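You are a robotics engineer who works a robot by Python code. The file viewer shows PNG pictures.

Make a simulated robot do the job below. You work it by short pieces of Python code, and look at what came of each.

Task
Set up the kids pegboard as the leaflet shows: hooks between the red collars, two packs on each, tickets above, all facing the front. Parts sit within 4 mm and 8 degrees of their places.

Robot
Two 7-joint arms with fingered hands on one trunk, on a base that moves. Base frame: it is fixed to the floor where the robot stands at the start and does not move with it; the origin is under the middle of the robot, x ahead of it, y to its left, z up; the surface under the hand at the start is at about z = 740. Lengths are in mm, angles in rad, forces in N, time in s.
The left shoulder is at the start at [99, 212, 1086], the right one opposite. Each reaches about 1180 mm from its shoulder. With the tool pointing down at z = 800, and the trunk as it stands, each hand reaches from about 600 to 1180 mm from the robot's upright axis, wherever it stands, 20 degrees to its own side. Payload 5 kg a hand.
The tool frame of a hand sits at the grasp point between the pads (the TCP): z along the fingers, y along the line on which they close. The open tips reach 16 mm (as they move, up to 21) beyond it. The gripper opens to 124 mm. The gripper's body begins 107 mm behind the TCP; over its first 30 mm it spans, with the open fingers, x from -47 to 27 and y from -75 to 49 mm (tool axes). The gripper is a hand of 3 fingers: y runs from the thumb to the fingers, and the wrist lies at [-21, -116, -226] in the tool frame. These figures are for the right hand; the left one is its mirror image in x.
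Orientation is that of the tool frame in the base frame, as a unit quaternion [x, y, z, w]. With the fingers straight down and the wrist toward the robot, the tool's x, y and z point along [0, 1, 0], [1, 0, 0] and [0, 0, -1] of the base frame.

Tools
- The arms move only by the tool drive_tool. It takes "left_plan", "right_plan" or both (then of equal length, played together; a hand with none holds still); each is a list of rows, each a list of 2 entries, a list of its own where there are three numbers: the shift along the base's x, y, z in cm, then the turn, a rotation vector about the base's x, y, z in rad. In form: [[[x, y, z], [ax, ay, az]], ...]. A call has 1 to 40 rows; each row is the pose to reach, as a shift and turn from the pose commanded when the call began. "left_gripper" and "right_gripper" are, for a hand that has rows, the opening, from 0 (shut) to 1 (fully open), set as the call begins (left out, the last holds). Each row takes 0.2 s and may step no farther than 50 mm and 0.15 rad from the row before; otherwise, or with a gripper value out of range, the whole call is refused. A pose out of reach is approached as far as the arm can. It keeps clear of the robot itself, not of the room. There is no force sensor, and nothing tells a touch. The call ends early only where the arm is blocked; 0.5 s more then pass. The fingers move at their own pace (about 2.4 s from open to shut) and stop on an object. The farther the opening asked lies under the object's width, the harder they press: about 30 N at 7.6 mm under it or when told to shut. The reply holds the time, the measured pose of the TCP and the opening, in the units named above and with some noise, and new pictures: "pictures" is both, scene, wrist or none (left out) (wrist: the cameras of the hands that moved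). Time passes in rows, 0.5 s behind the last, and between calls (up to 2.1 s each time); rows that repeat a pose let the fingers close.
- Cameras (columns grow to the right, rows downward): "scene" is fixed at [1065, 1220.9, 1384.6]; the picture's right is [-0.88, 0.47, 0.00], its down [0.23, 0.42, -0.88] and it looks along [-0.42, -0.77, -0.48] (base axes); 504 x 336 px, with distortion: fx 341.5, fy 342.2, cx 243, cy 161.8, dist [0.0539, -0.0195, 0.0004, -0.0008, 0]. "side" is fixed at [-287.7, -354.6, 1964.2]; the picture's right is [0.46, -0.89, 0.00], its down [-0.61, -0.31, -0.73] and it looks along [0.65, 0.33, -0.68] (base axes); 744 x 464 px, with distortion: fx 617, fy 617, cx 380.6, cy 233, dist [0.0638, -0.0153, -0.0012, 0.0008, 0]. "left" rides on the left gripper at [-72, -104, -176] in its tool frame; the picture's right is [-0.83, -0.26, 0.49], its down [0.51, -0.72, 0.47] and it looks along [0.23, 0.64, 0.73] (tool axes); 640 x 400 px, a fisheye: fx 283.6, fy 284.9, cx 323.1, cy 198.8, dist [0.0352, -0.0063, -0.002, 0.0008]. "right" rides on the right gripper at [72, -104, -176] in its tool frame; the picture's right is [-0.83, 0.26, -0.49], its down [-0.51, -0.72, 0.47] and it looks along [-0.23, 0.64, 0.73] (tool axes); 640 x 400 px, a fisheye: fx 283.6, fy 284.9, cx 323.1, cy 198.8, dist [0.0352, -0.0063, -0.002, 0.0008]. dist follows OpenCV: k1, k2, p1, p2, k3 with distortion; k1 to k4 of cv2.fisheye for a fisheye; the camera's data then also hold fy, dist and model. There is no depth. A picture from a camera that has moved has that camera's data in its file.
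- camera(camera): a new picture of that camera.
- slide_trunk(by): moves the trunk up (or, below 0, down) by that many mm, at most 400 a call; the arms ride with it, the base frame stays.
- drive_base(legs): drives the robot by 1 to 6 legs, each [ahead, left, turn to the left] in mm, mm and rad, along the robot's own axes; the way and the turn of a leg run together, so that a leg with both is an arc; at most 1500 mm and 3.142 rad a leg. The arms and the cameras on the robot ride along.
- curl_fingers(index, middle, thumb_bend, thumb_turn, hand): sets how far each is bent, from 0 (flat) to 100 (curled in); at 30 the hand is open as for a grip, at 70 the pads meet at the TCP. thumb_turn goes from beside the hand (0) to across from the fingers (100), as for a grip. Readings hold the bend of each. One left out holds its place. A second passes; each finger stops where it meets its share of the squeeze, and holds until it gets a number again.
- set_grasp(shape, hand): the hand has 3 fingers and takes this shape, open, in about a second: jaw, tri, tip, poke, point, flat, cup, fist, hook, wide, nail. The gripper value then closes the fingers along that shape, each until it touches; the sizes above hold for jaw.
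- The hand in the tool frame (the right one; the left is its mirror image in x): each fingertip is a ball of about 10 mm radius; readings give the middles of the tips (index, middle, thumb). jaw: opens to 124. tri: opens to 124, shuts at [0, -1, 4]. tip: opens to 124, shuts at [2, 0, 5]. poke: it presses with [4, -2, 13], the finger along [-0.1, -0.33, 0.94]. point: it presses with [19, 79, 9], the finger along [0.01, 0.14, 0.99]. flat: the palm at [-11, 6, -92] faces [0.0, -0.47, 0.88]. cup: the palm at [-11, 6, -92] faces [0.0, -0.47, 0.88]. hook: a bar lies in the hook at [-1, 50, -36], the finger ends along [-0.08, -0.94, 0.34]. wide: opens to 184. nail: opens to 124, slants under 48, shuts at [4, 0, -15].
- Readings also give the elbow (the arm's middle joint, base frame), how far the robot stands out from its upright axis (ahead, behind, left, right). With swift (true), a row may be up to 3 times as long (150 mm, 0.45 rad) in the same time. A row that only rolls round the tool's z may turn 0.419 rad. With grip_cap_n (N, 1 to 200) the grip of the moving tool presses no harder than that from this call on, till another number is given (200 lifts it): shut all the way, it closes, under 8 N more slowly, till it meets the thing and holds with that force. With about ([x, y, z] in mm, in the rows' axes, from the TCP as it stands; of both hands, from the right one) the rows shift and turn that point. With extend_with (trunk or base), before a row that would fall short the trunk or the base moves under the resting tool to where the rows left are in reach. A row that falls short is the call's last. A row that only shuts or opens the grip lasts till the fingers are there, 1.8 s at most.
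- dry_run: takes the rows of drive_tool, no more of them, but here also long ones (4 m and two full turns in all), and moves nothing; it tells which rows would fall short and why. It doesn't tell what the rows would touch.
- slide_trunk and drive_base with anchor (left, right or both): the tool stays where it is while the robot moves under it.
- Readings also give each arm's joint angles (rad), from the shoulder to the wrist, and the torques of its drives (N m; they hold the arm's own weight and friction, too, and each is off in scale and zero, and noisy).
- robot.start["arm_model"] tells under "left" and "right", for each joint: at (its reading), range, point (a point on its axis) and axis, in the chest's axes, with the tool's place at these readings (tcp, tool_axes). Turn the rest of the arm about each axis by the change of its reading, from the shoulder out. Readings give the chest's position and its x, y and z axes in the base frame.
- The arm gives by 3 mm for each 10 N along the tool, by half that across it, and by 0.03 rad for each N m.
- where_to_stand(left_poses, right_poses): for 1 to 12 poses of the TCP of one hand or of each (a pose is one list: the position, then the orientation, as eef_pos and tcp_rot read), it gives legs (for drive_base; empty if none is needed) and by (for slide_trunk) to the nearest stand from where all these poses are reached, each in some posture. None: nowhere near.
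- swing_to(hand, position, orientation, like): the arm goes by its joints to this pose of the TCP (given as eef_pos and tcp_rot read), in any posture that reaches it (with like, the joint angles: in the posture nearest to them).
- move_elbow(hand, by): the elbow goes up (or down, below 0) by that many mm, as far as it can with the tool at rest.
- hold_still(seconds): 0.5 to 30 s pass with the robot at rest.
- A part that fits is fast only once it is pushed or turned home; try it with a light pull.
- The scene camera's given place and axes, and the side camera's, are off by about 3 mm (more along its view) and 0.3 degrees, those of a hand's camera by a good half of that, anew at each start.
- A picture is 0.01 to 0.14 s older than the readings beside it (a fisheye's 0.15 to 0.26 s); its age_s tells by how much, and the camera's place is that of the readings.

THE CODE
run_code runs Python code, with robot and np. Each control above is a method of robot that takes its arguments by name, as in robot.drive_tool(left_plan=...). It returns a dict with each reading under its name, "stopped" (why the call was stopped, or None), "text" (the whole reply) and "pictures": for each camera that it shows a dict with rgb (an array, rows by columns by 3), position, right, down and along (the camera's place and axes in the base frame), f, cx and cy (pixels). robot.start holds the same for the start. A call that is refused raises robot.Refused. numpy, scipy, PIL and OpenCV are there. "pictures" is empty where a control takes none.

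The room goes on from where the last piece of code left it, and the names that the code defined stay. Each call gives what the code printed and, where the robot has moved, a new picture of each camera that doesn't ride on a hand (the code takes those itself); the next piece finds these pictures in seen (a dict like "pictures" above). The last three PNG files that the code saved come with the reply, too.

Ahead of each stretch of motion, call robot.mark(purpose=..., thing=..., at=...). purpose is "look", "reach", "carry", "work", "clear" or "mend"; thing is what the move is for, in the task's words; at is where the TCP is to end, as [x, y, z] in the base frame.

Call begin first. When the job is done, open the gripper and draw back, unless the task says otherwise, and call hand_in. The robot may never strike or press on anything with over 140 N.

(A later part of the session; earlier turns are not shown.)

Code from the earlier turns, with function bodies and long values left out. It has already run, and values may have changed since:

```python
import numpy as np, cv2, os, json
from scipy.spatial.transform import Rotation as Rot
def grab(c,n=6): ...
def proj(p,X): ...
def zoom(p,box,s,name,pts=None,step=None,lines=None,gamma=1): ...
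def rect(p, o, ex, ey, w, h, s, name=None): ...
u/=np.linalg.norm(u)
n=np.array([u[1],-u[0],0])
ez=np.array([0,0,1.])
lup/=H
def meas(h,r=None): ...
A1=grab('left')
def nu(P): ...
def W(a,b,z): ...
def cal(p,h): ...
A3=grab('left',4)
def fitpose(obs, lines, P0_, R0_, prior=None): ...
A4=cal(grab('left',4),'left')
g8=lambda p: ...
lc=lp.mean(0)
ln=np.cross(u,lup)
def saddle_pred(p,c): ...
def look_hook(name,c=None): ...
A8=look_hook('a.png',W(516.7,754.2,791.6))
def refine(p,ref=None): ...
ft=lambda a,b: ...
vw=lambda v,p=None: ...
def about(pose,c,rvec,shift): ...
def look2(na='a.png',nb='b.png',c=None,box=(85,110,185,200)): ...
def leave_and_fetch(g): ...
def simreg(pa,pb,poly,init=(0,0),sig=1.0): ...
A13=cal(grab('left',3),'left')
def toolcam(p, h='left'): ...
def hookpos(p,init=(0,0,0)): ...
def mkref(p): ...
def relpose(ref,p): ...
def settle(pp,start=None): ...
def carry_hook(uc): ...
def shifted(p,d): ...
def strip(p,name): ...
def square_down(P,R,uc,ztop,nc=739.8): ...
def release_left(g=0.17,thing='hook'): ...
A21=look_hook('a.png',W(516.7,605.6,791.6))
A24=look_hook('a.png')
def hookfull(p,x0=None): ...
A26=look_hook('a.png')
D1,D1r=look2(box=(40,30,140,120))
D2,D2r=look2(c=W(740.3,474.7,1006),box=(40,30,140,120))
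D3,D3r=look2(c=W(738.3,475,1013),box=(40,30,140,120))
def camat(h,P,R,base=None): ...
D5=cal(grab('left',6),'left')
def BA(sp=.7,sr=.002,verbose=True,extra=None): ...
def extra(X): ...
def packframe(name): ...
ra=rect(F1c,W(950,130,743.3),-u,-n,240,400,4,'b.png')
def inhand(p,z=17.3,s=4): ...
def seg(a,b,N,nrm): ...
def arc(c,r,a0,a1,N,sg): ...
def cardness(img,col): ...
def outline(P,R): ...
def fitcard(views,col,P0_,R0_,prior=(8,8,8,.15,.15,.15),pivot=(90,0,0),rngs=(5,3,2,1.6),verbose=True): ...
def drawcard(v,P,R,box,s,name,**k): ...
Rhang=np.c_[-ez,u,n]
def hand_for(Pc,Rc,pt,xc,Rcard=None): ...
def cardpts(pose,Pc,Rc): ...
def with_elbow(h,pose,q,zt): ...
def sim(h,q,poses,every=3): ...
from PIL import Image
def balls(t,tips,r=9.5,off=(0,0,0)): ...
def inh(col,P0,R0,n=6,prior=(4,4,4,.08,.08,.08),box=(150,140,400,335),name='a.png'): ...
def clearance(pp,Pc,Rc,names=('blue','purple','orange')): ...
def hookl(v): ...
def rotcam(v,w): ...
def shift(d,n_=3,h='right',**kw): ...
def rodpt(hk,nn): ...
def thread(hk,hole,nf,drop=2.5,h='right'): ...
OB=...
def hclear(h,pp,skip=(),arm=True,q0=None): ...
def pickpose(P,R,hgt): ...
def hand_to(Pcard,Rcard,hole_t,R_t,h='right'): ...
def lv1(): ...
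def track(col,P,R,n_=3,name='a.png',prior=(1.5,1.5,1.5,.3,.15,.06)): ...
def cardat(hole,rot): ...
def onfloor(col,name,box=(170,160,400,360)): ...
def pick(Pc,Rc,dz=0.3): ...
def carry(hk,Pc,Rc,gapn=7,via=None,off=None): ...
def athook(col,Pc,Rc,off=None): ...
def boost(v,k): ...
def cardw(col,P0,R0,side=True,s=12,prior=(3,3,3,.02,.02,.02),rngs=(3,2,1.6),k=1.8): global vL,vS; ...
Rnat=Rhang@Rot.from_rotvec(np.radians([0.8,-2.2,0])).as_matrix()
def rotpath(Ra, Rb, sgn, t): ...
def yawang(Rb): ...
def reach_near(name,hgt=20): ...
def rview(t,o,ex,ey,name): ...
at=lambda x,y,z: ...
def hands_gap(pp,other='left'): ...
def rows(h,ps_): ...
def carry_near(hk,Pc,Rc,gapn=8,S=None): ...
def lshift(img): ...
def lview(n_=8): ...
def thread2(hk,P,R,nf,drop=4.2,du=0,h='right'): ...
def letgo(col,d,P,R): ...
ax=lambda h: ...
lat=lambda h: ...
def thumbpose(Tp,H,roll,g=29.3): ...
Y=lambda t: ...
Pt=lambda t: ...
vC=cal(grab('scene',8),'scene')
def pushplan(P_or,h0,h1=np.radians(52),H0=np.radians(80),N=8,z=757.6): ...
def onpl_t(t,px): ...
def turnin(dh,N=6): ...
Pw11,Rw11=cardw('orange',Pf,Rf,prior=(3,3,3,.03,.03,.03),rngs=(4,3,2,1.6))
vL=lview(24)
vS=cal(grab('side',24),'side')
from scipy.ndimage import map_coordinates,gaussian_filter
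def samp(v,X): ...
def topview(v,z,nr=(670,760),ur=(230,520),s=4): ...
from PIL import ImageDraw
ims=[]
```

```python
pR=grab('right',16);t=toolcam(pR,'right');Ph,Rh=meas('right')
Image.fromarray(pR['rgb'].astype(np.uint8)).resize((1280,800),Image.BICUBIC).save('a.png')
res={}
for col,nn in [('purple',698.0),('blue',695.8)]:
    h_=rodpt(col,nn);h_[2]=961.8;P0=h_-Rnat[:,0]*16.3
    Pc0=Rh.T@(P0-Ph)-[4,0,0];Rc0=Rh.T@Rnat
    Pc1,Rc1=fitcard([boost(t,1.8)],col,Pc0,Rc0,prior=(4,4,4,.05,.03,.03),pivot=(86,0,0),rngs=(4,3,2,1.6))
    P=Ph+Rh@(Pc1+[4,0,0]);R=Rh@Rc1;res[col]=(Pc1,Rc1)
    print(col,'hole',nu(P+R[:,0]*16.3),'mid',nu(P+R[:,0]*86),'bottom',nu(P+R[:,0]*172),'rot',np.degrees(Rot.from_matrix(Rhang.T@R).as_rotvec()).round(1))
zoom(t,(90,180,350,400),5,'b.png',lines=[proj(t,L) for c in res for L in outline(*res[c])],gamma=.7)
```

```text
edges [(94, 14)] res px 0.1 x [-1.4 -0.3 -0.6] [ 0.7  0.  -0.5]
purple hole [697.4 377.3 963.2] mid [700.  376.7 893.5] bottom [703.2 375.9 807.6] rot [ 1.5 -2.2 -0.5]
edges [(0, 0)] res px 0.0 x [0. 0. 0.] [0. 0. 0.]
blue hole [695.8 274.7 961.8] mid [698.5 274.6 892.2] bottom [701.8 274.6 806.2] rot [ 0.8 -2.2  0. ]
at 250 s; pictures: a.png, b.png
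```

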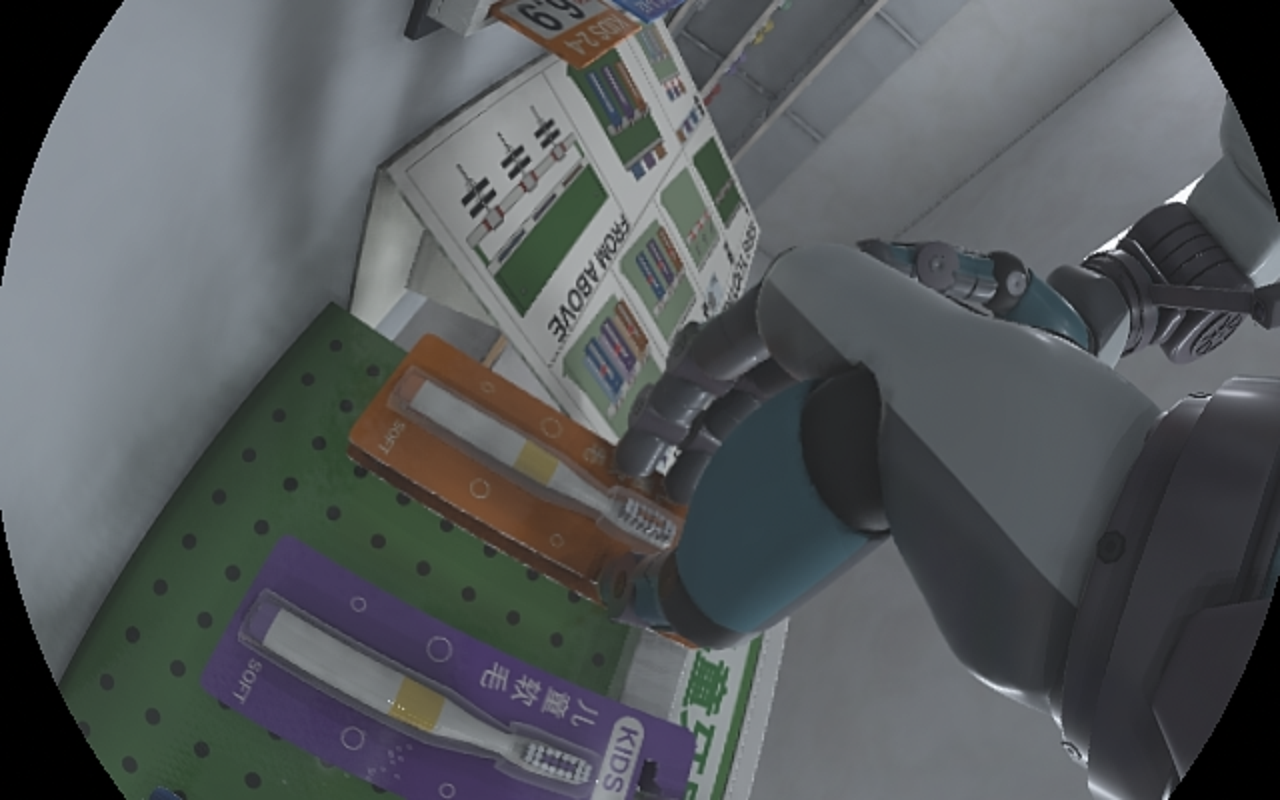

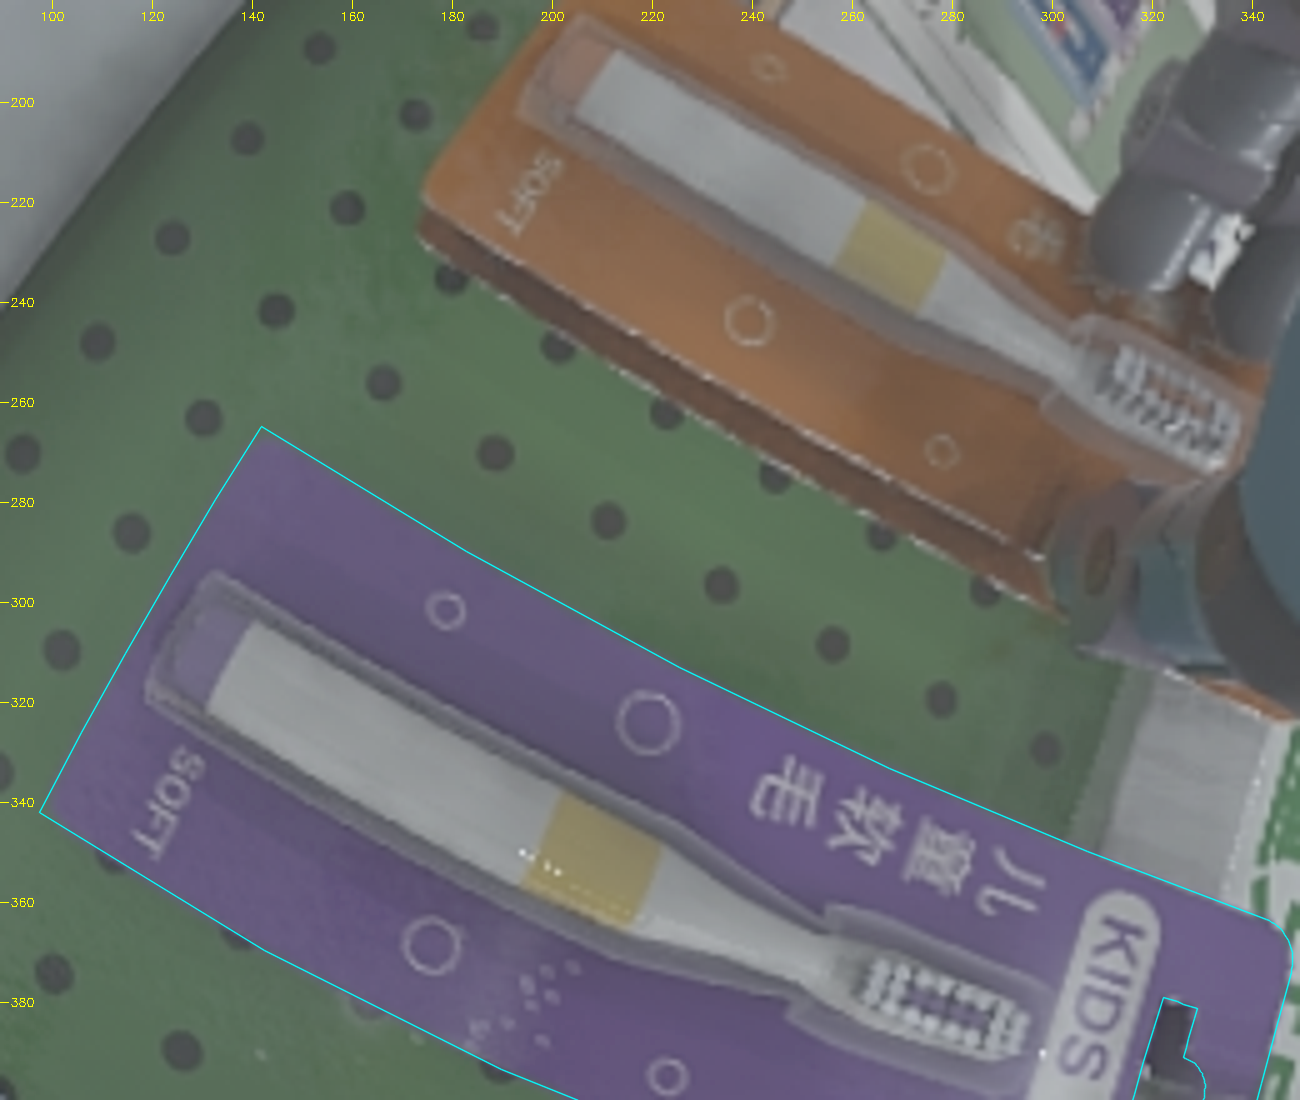

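```python
for col,nn in [('orange',695.0)]:
    h_=rodpt(col,nn);h_[2]=961.8;P0=h_-Rnat[:,0]*16.3
    Pc0=Rh.T@(P0-Ph)-[4,0,0];Rc0=Rh.T@Rnat
    Pc1,Rc1=fitcard([boost(t,1.8)],col,Pc0,Rc0,prior=(4,4,4,.05,.03,.03),pivot=(86,0,0),rngs=(3,2,1.6))
    P=Ph+Rh@(Pc1+[4,0,0]);R=Rh@Rc1;res[col]=(Pc1,Rc1)
    print(col,'hole',nu(P+R[:,0]*16.3),'mid',nu(P+R[:,0]*86),'bottom',nu(P+R[:,0]*172),'rot',np.degrees(Rot.from_matrix(Rhang.T@R).as_rotvec()).round(1))
zoom(t,(150,140,400,340),5,'b.png',lines=[proj(t,L) for L in outline(*res['orange'])],gamma=.7)
import os;print(os.listdir('.'))
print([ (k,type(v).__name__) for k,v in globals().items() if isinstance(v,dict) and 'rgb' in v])
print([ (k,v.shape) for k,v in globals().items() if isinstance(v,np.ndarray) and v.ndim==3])
Image.fromarray(vL['rgb'].astype(np.uint8)).resize((1280,800),Image.BICUBIC).save('a.png')
```

```text
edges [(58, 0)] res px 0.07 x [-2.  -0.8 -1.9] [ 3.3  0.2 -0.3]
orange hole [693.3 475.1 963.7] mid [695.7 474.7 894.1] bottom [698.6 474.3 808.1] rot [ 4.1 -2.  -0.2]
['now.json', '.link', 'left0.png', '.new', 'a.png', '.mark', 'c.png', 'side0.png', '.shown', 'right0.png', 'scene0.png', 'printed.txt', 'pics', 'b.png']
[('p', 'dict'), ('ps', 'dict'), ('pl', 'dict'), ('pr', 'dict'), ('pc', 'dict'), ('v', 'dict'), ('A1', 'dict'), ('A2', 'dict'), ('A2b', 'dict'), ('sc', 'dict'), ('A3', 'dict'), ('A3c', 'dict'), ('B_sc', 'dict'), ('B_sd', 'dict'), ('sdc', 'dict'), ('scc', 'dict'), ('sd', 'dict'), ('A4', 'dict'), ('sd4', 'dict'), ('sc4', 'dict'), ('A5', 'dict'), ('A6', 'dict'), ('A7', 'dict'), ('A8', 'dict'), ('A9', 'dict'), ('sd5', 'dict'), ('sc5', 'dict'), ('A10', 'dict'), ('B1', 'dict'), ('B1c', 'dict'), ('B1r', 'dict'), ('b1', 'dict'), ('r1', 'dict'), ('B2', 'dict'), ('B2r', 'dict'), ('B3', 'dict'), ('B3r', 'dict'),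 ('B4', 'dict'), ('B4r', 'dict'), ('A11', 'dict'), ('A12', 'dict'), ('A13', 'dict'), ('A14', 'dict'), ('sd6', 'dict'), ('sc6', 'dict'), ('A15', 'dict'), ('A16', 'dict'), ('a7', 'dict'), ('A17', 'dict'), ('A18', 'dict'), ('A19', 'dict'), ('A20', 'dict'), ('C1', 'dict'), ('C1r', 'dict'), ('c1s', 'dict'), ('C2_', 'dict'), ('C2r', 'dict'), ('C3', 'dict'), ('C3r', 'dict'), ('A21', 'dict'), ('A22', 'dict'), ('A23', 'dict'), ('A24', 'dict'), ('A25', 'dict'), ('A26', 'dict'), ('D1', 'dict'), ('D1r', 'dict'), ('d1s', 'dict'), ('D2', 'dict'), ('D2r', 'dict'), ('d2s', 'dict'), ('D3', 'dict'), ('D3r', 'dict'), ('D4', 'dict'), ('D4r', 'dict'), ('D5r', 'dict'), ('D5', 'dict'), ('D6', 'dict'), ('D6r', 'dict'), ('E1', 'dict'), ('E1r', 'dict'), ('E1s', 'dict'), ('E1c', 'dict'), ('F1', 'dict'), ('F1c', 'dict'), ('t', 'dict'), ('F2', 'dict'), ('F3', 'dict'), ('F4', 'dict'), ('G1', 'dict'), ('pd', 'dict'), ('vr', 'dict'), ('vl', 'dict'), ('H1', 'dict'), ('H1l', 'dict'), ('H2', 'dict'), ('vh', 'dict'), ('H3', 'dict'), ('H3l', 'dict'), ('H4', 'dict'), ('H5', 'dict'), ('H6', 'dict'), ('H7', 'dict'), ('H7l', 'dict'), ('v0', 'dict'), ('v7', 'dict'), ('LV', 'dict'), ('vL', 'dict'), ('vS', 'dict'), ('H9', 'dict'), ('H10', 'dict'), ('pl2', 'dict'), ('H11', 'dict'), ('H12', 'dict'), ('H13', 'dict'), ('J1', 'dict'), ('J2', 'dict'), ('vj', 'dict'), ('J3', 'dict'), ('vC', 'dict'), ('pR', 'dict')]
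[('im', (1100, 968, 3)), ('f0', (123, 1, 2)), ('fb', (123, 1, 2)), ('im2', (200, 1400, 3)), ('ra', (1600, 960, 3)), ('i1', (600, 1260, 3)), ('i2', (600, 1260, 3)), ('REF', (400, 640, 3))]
at 250 s; pictures: b.png, a.png
```

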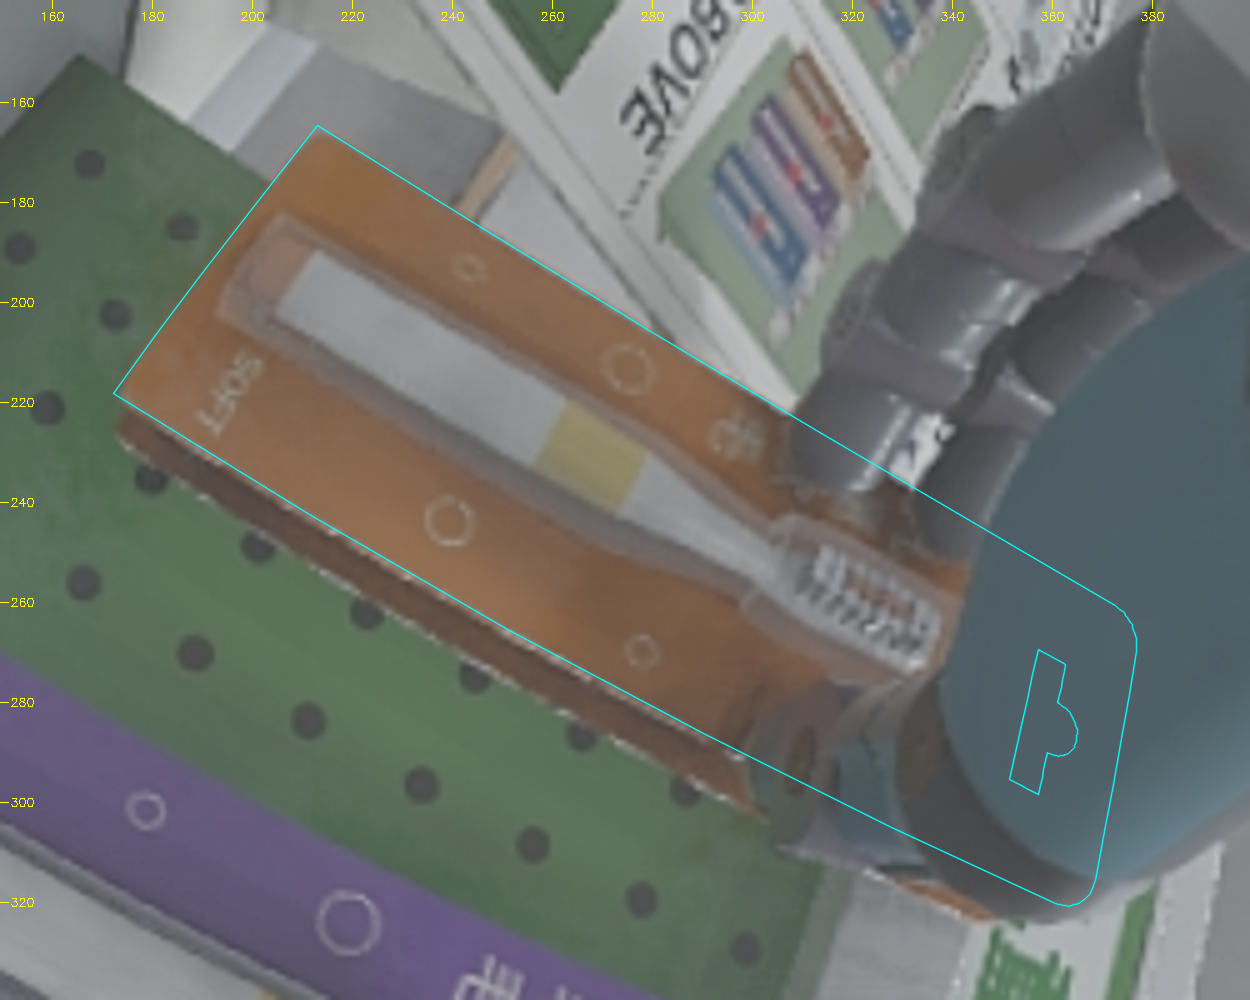

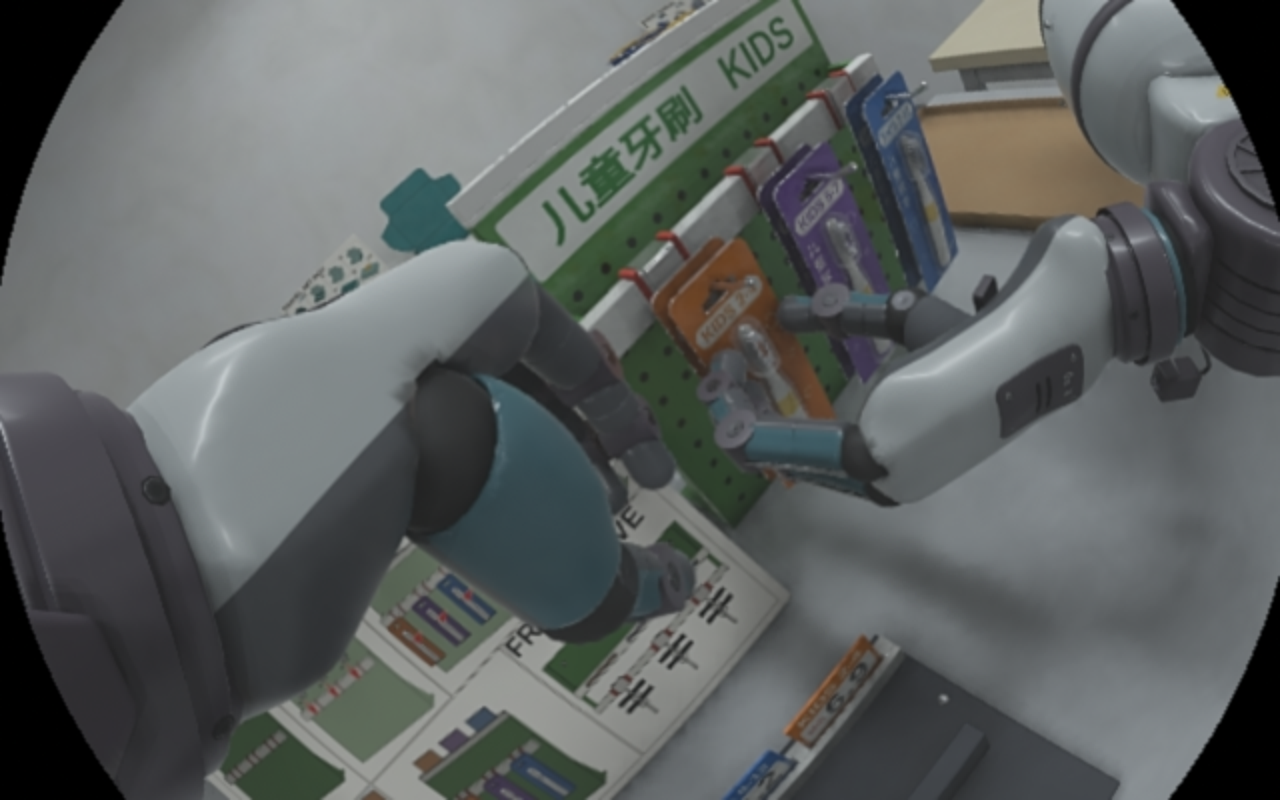

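```python
Image.fromarray(np.clip(ra,0,255).astype(np.uint8)).save('a.png')
# which stored pictures see the FROM ABOVE panel closest
Xc=W(715,640,795);out=[]
for k,v_ in list(globals().items()):
    if isinstance(v_,dict) and 'rgb' in v_ and 'position' in v_ and v_['rgb'].shape[1]==640:
        try:
            uv=proj(v_,Xc[None])[0];d=np.linalg.norm(np.array(v_['position'])-Xc)
            if 30<uv[0]<610 and 20<uv[1]<380 and d<480: out.append((round(d),k,uv.round().tolist(),nu(np.array(v_['position'])).tolist()))
        except Exception as e: pass
for o in sorted(out): print(o)
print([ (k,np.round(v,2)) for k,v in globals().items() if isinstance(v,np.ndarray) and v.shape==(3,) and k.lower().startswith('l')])
```

```text
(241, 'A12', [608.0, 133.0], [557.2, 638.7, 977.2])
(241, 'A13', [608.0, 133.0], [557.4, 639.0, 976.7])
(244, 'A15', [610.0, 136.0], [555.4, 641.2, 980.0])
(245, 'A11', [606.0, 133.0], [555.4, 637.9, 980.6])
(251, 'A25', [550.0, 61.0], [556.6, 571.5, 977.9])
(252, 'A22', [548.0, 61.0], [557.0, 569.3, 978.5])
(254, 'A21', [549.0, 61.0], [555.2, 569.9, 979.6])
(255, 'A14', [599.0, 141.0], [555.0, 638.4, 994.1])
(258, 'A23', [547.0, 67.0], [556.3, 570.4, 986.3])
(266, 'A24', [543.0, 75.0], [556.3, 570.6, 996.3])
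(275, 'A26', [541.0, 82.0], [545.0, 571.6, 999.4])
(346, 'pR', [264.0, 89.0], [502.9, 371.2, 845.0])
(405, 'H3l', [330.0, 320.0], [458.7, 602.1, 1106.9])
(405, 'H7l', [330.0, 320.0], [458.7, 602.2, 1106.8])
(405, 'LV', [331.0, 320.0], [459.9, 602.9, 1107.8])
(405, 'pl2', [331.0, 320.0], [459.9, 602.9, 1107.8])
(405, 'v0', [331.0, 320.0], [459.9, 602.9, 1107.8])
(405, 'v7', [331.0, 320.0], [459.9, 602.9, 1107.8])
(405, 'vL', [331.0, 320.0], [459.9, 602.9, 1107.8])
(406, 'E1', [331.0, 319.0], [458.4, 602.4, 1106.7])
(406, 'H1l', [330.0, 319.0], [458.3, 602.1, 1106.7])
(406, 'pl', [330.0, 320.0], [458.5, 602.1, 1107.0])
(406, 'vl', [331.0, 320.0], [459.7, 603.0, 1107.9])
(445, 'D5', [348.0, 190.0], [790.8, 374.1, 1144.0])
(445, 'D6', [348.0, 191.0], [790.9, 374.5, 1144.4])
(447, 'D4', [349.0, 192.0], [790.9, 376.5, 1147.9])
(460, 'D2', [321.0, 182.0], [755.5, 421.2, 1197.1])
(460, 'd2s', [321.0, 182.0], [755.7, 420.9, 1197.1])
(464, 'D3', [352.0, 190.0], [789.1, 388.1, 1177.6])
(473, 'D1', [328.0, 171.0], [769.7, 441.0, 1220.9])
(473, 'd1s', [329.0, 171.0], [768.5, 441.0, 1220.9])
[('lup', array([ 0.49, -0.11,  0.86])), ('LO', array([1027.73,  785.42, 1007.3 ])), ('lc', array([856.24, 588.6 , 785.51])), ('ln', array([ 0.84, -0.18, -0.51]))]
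at 250 s; pictures: a.png
```

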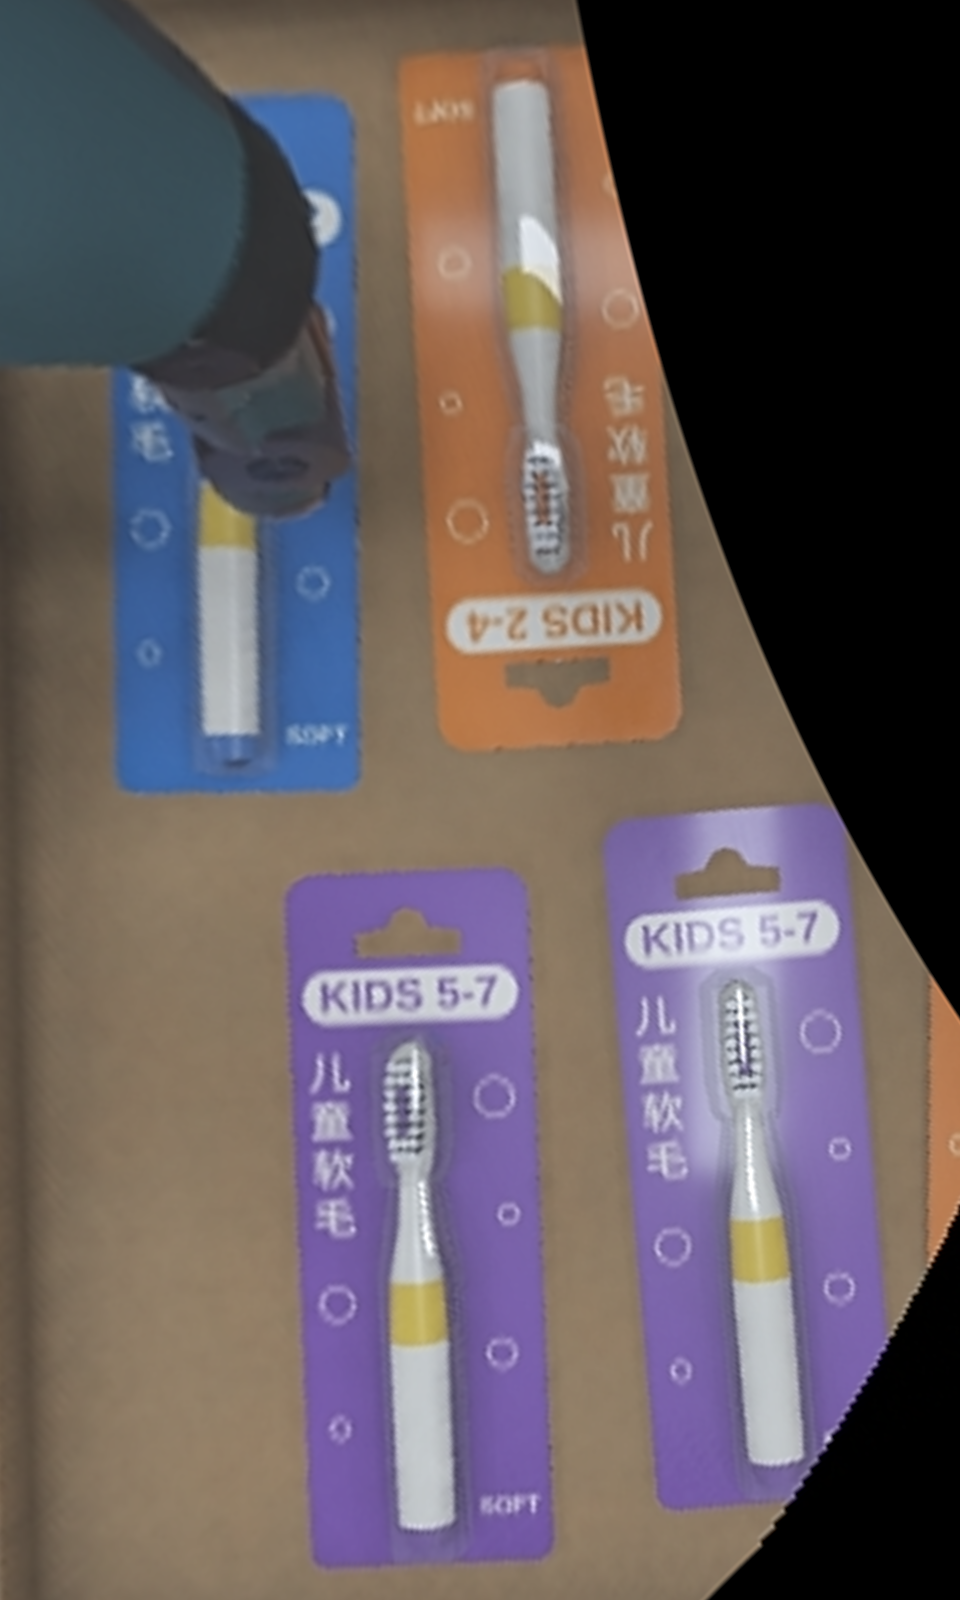

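```python
print(nu(lc),lup,ln)
ex_=-u;ey_=-lup
def lrect(v_,s=6,w=200,h=130):
    o=lc+u*(w/2-10)+lup*70
    return rect(v_,o,ex_,ey_,w,h,s)
ims=[lrect(v_) for v_ in (A21,A24)]
im=np.vstack(ims).astype(float);im=(255*(np.clip(im,0,255)/255)**.8).astype(np.uint8)
Image.fromarray(im).save('a.png')
```

```text
[713.2 755.7 785.5] [ 0.49457361 -0.10649319  0.86258689] [ 0.84325988 -0.18157345 -0.50590894]
at 250 s; pictures: a.png
```

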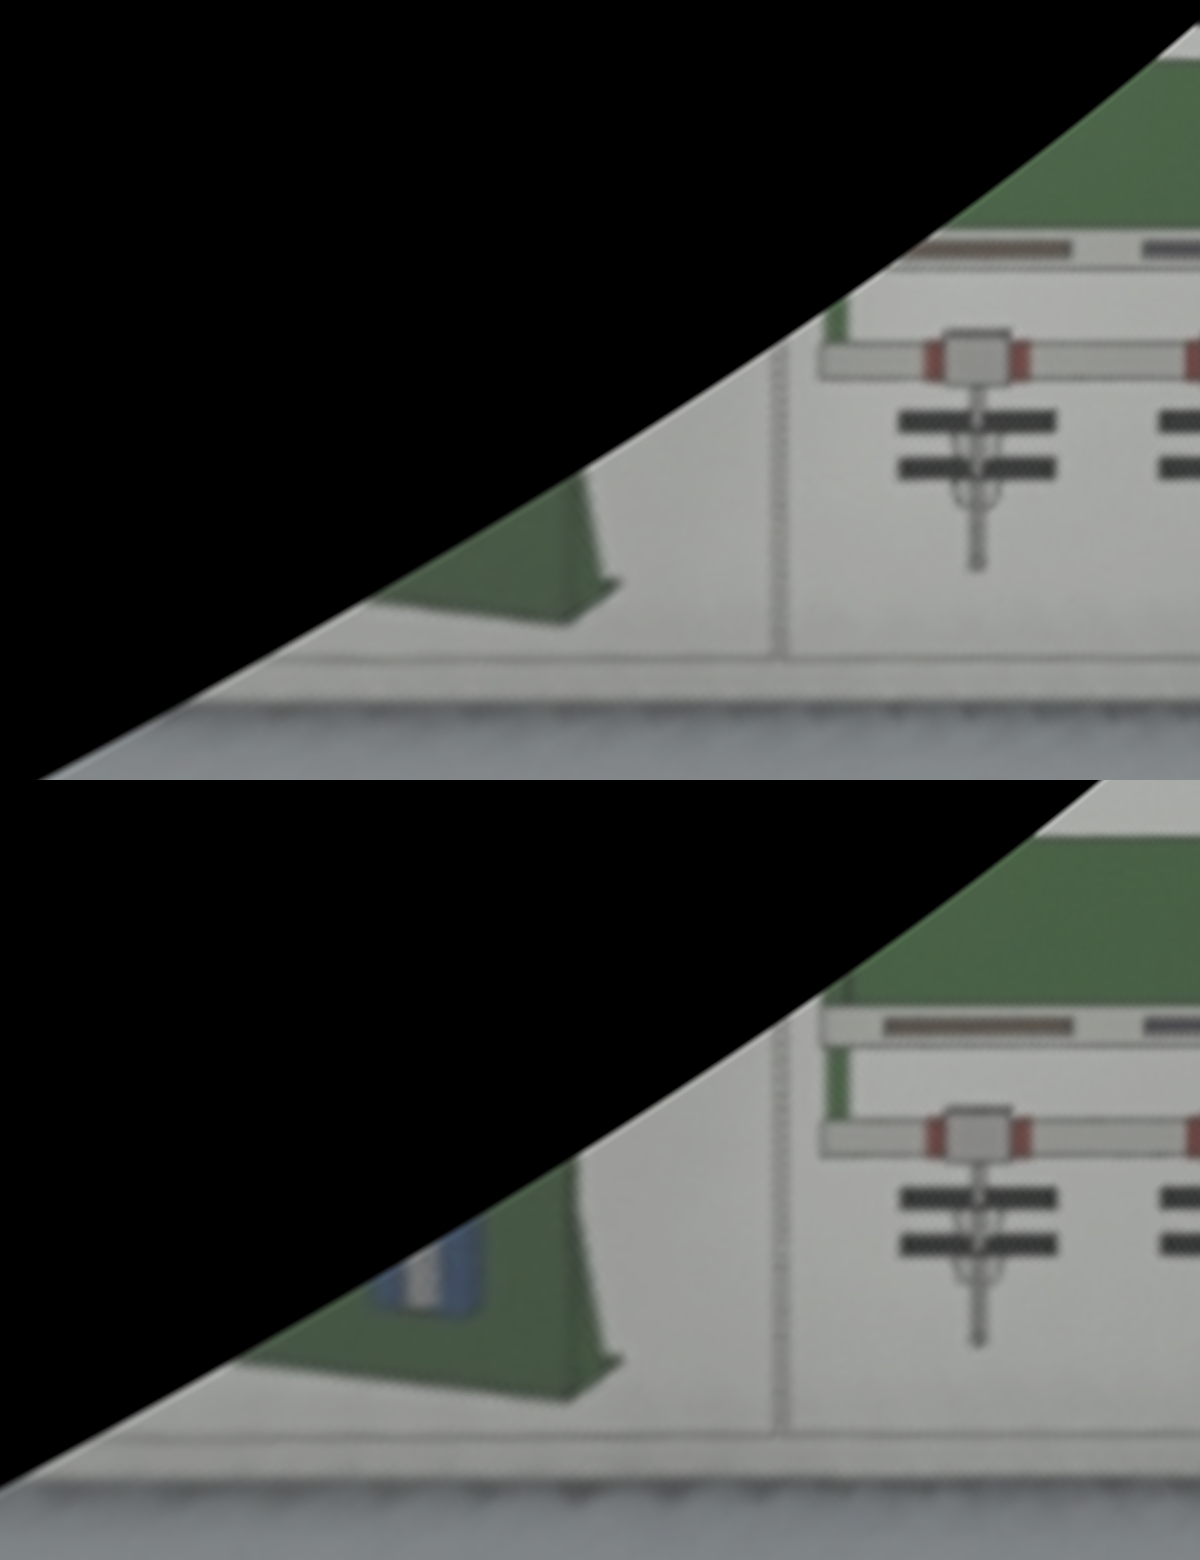

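```python
Xc=W(597,680,785);out=[]
for k,v_ in list(globals().items()):
    if isinstance(v_,dict) and 'rgb' in v_ and 'position' in v_ and v_['rgb'].shape[1]==640 and k[0]=='A':
        uv=proj(v_,np.array([W(597,760,785),Xc,W(597,598,785)]));d=np.linalg.norm(np.array(v_['position'])-Xc)
        out.append((round(d),k,uv.round().tolist(),nu(np.array(v_['position'])).tolist()))
for o in sorted(out): print(o)
def front(v_,s=5,nn=597): return rect(v_,W(nn,810,815),-u,-ez,260,70,s)
im=np.vstack([front(v_) for v_ in (A1,A3,A4,vS)]).astype(float);im=(255*(np.clip(im,0,255)/255)**.8).astype(np.uint8)
Image.fromarray(im).save('a.png')
```

```text
(198, 'A3', [[452.0, 159.0], [514.0, 262.0], [561.0, 366.0]], [552.9, 710.1, 976.0])
(198, 'A3c', [[450.0, 161.0], [512.0, 264.0], [559.0, 367.0]], [553.7, 710.4, 976.1])
(198, 'A4', [[450.0, 161.0], [512.0, 264.0], [559.0, 367.0]], [553.7, 710.3, 976.2])
(200, 'A13', [[392.0, 91.0], [451.0, 174.0], [513.0, 281.0]], [557.4, 639.0, 976.7])
(200, 'A18', [[399.0, 96.0], [459.0, 182.0], [520.0, 289.0]], [555.4, 646.2, 977.6])
(200, 'A19', [[399.0, 96.0], [459.0, 182.0], [520.0, 289.0]], [555.5, 646.3, 977.6])
(201, 'A12', [[392.0, 91.0], [451.0, 174.0], [513.0, 280.0]], [557.2, 638.7, 977.2])
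(202, 'A16', [[404.0, 104.0], [464.0, 190.0], [523.0, 296.0]], [555.2, 652.1, 980.4])
(202, 'A5', [[455.0, 170.0], [515.0, 272.0], [560.0, 373.0]], [553.8, 717.1, 979.3])
(202, 'A7', [[453.0, 174.0], [513.0, 277.0], [557.0, 377.0]], [556.6, 718.2, 979.0])
(202, 'A8', [[452.0, 174.0], [512.0, 276.0], [557.0, 377.0]], [556.7, 717.8, 979.5])
(203, 'A15', [[396.0, 93.0], [456.0, 176.0], [516.0, 281.0]], [555.4, 641.2, 980.0])
(204, 'A11', [[394.0, 91.0], [453.0, 173.0], [514.0, 277.0]], [555.4, 637.9, 980.6])
(204, 'A17', [[400.0, 101.0], [459.0, 185.0], [518.0, 290.0]], [555.4, 647.0, 982.3])
(204, 'A2', [[451.0, 162.0], [511.0, 262.0], [557.0, 364.0]], [552.6, 710.0, 981.6])
(204, 'A2b', [[451.0, 162.0], [511.0, 262.0], [557.0, 364.0]], [552.6, 710.0, 981.6])
(206, 'A9', [[450.0, 173.0], [509.0, 274.0], [553.0, 373.0]], [557.1, 716.2, 983.4])
(208, 'A20', [[402.0, 102.0], [460.0, 186.0], [518.0, 289.0]], [554.7, 647.0, 985.9])
(217, 'A14', [[397.0, 100.0], [453.0, 178.0], [509.0, 277.0]], [555.0, 638.4, 994.1])
(217, 'A6', [[455.0, 177.0], [511.0, 273.0], [553.0, 368.0]], [553.3, 718.2, 993.7])
(219, 'A10', [[451.0, 178.0], [506.0, 273.0], [548.0, 367.0]], [556.3, 716.9, 996.8])
(225, 'A25', [[352.0, 42.0], [401.0, 101.0], [463.0, 191.0]], [556.6, 571.5, 977.9])
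(226, 'A22', [[351.0, 42.0], [399.0, 101.0], [461.0, 189.0]], [557.0, 569.3, 978.5])
(227, 'A21', [[353.0, 41.0], [402.0, 100.0], [464.0, 188.0]], [555.2, 569.9, 979.6])
(233, 'A23', [[354.0, 47.0], [402.0, 105.0], [462.0, 192.0]], [556.3, 570.4, 986.3])
(241, 'A24', [[357.0, 54.0], [404.0, 112.0], [460.0, 196.0]], [556.3, 570.6, 996.3])
(246, 'A26', [[359.0, 57.0], [405.0, 115.0], [461.0, 198.0]], [545.0, 571.6, 999.4])
(267, 'A1', [[467.0, 200.0], [511.0, 279.0], [547.0, 357.0]], [546.3, 731.8, 1041.7])
at 250 s; pictures: a.png
```

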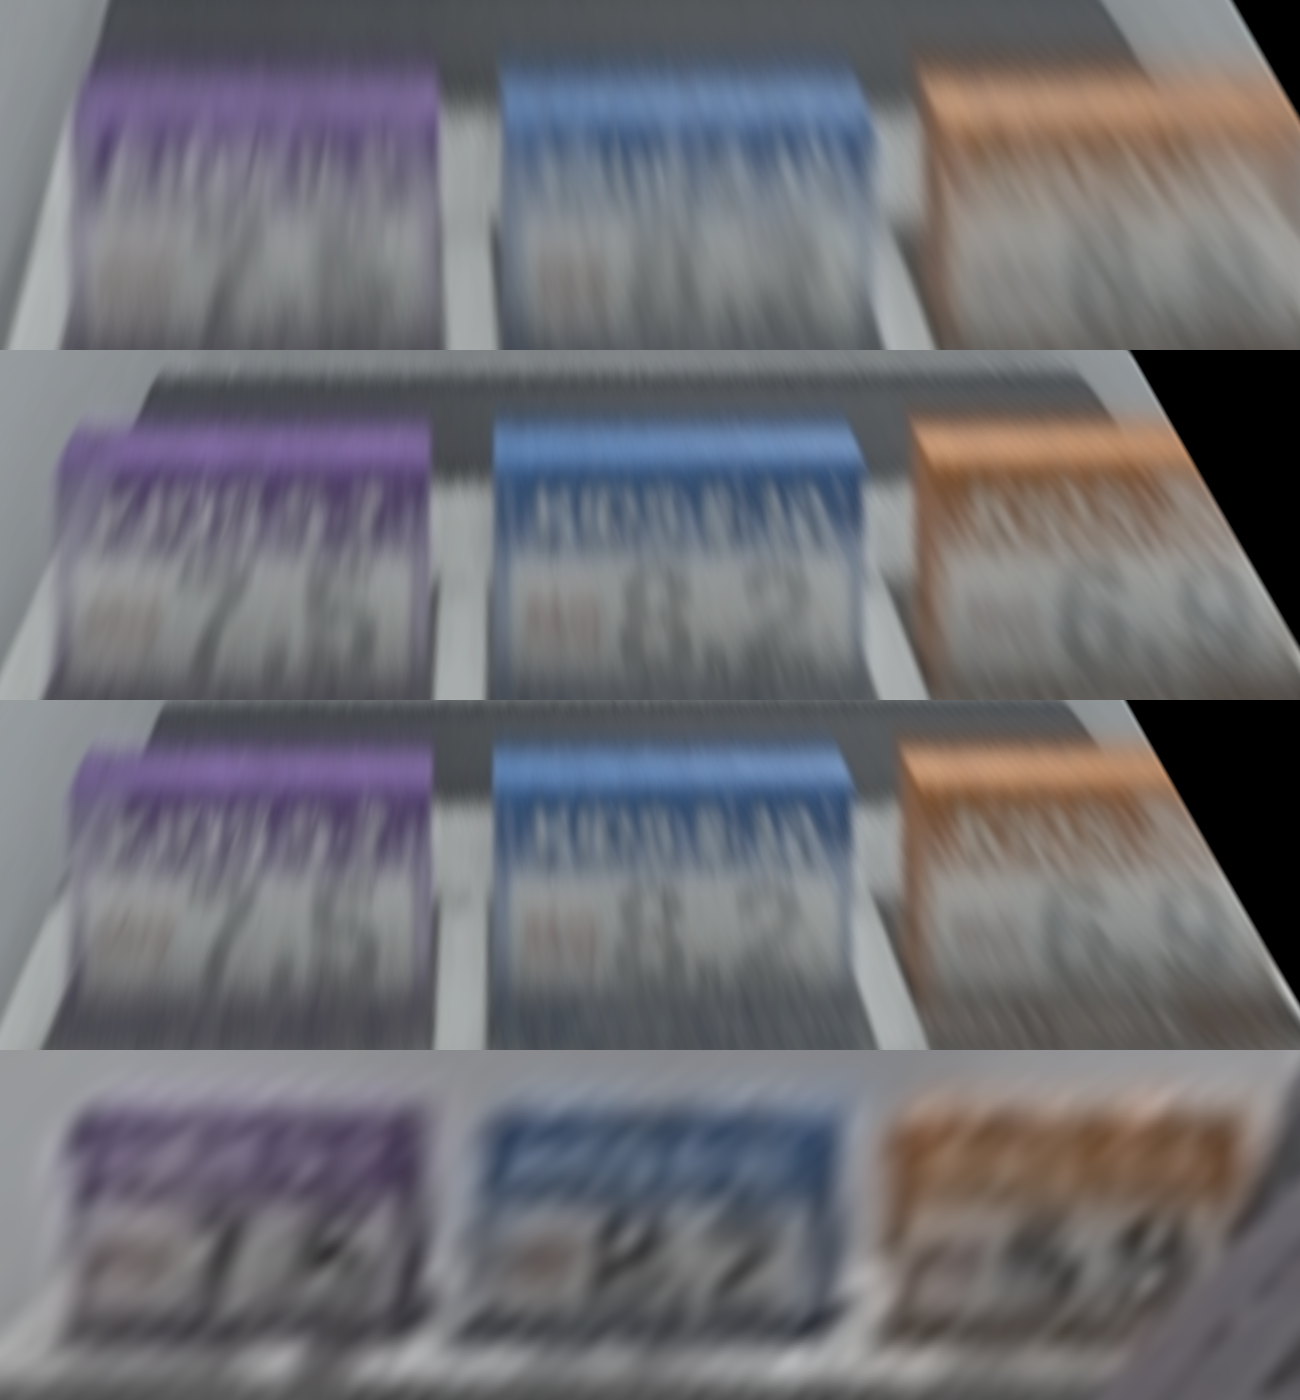

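```python
zoom(A4,(410,100,600,400),4.2,'a.png',gamma=.8)
zoom(pR,(190,0,350,45),8,'b.png',gamma=.6)
vC=cal(grab('scene',24),'scene')
zoom(vC,(205,180,285,275),11,'c.png',gamma=.8)
```

```text
Traceback (most recent call last):
  File "code189", line 1, in <module>
    zoom(A4,(410,100,600,400),4.2,'a.png',gamma=.8)
    ~~~~^^^^^^^^^^^^^^^^^^^^^^^^^^^^^^^^^^^^^^^^^^^
  File "code2", line 50, in zoom
    im=np.array(Image.fromarray(img).crop((x0,y0,x1,y1)).resize(((x1-x0)*s,(y1-y0)*s),Image.BICUBIC))
                ~~~~~~~~~~~~~~~~~~~~~~~~~~~~~~~~~~~~~~~~~~~~~~~^^^^^^^^^^^^^^^^^^^^^^^^^^^^^^^^^^^^^
TypeError: 'float' object cannot be interpreted as an integer
at 250 s; pictures: none, as the robot has not moved
```

```python
zoom(A4,(410,100,600,400),4,'a.png',gamma=.8)
zoom(pR,(190,0,350,45),8,'b.png',gamma=.6)
vC=cal(grab('scene',24),'scene')
zoom(vC,(205,180,285,275),11,'c.png',gamma=.8)
```

```text
at 250 s; pictures: a.png, b.png, c.png
```

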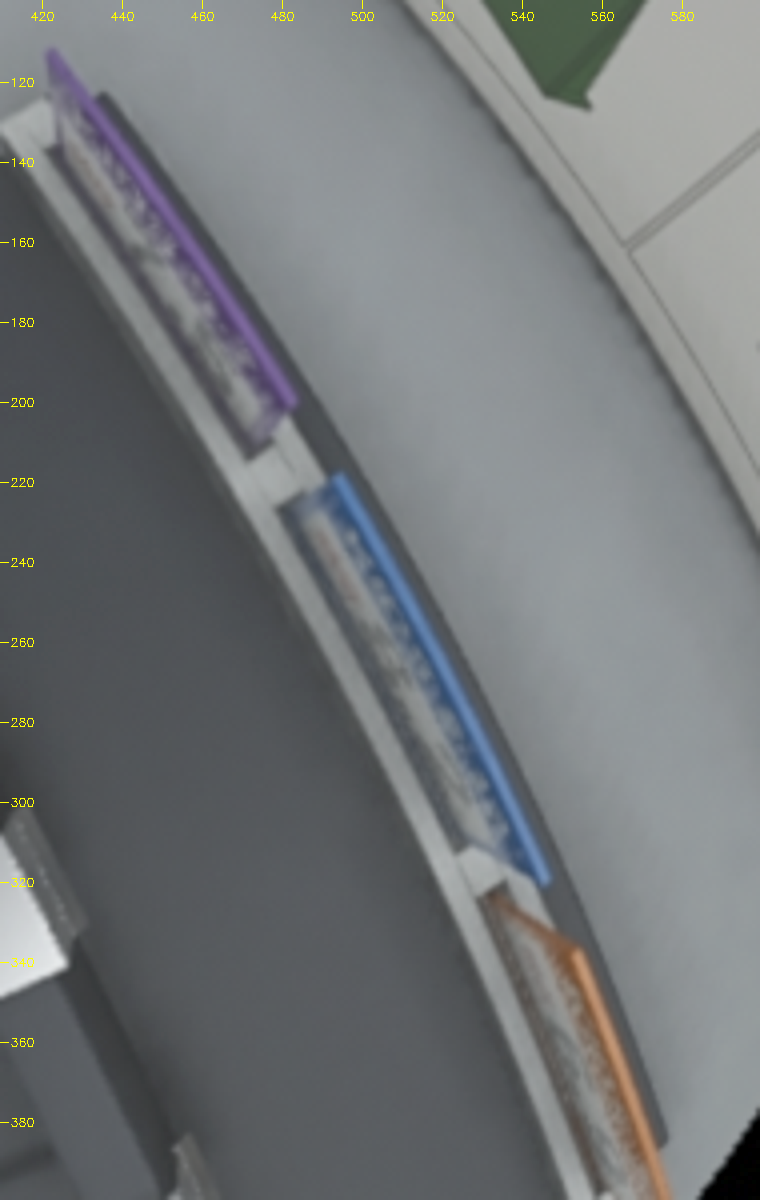

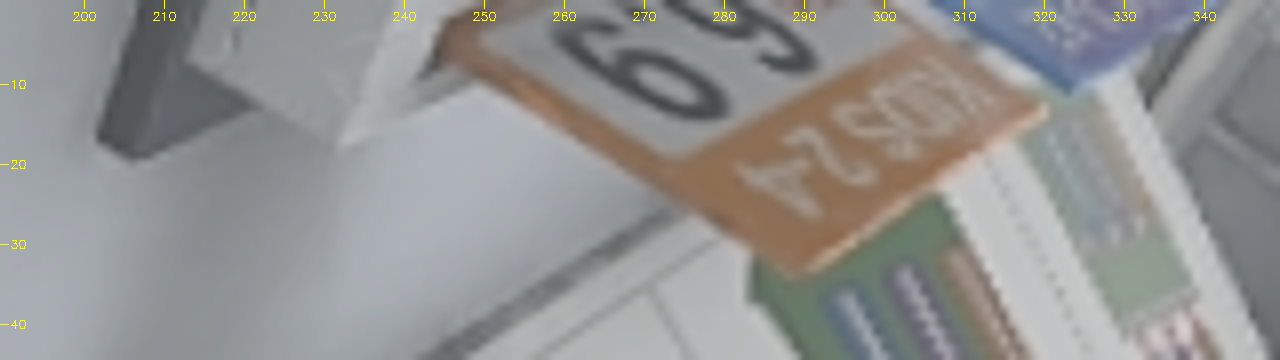

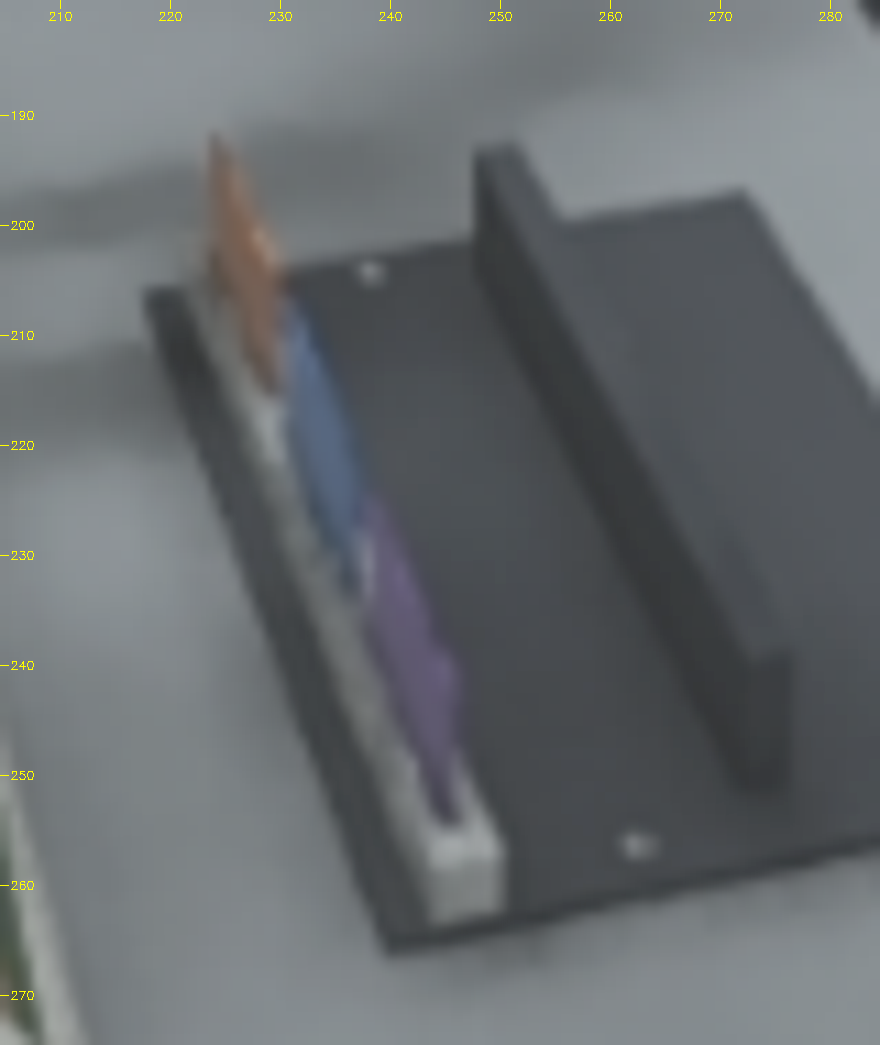

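```python
def topv(v,z,nr,ur,s=5,g=.8,step=10):
    N_,U_=np.meshgrid(np.arange(nr[1],nr[0],-1/s),np.arange(ur[1],ur[0],-1/s),indexing='ij')
    X=N_[...,None]*n+U_[...,None]*u+z*ez
    im=np.clip(samp(v,X),0,255);im=(255*(im/255)**g).astype(np.uint8);I=Image.fromarray(im);d=ImageDraw.Draw(I)
    for nn in range(int(np.ceil(nr[0]/step)*step),int(nr[1]),step): d.text((10,(nr[1]-nn)*s-5),str(nn),fill=(255,255,0));d.line([(0,(nr[1]-nn)*s),(8,(nr[1]-nn)*s)],fill=(255,255,0))
    for uu in range(int(np.ceil(ur[0]/step)*step),int(ur[1]),step): d.text(((ur[1]-uu)*s-9,9),str(uu),fill=(255,255,0));d.line([((ur[1]-uu)*s,0),((ur[1]-uu)*s,8)],fill=(255,255,0))
    return np.array(I)
ims=[topv(v_,804,(578,612),(550,810)) for v_ in (A4,A8,A13,A21,A26,vL,vS)]
Image.fromarray(np.vstack(ims)).save('a.png')
ims=[topv(v_,1077,(770,800),(205,545),s=4) for v_ in (D1,D2,D3,D5,vS)]
Image.fromarray(np.vstack(ims)).save('b.png')
```

```text
at 250 s; pictures: a.png, b.png
```

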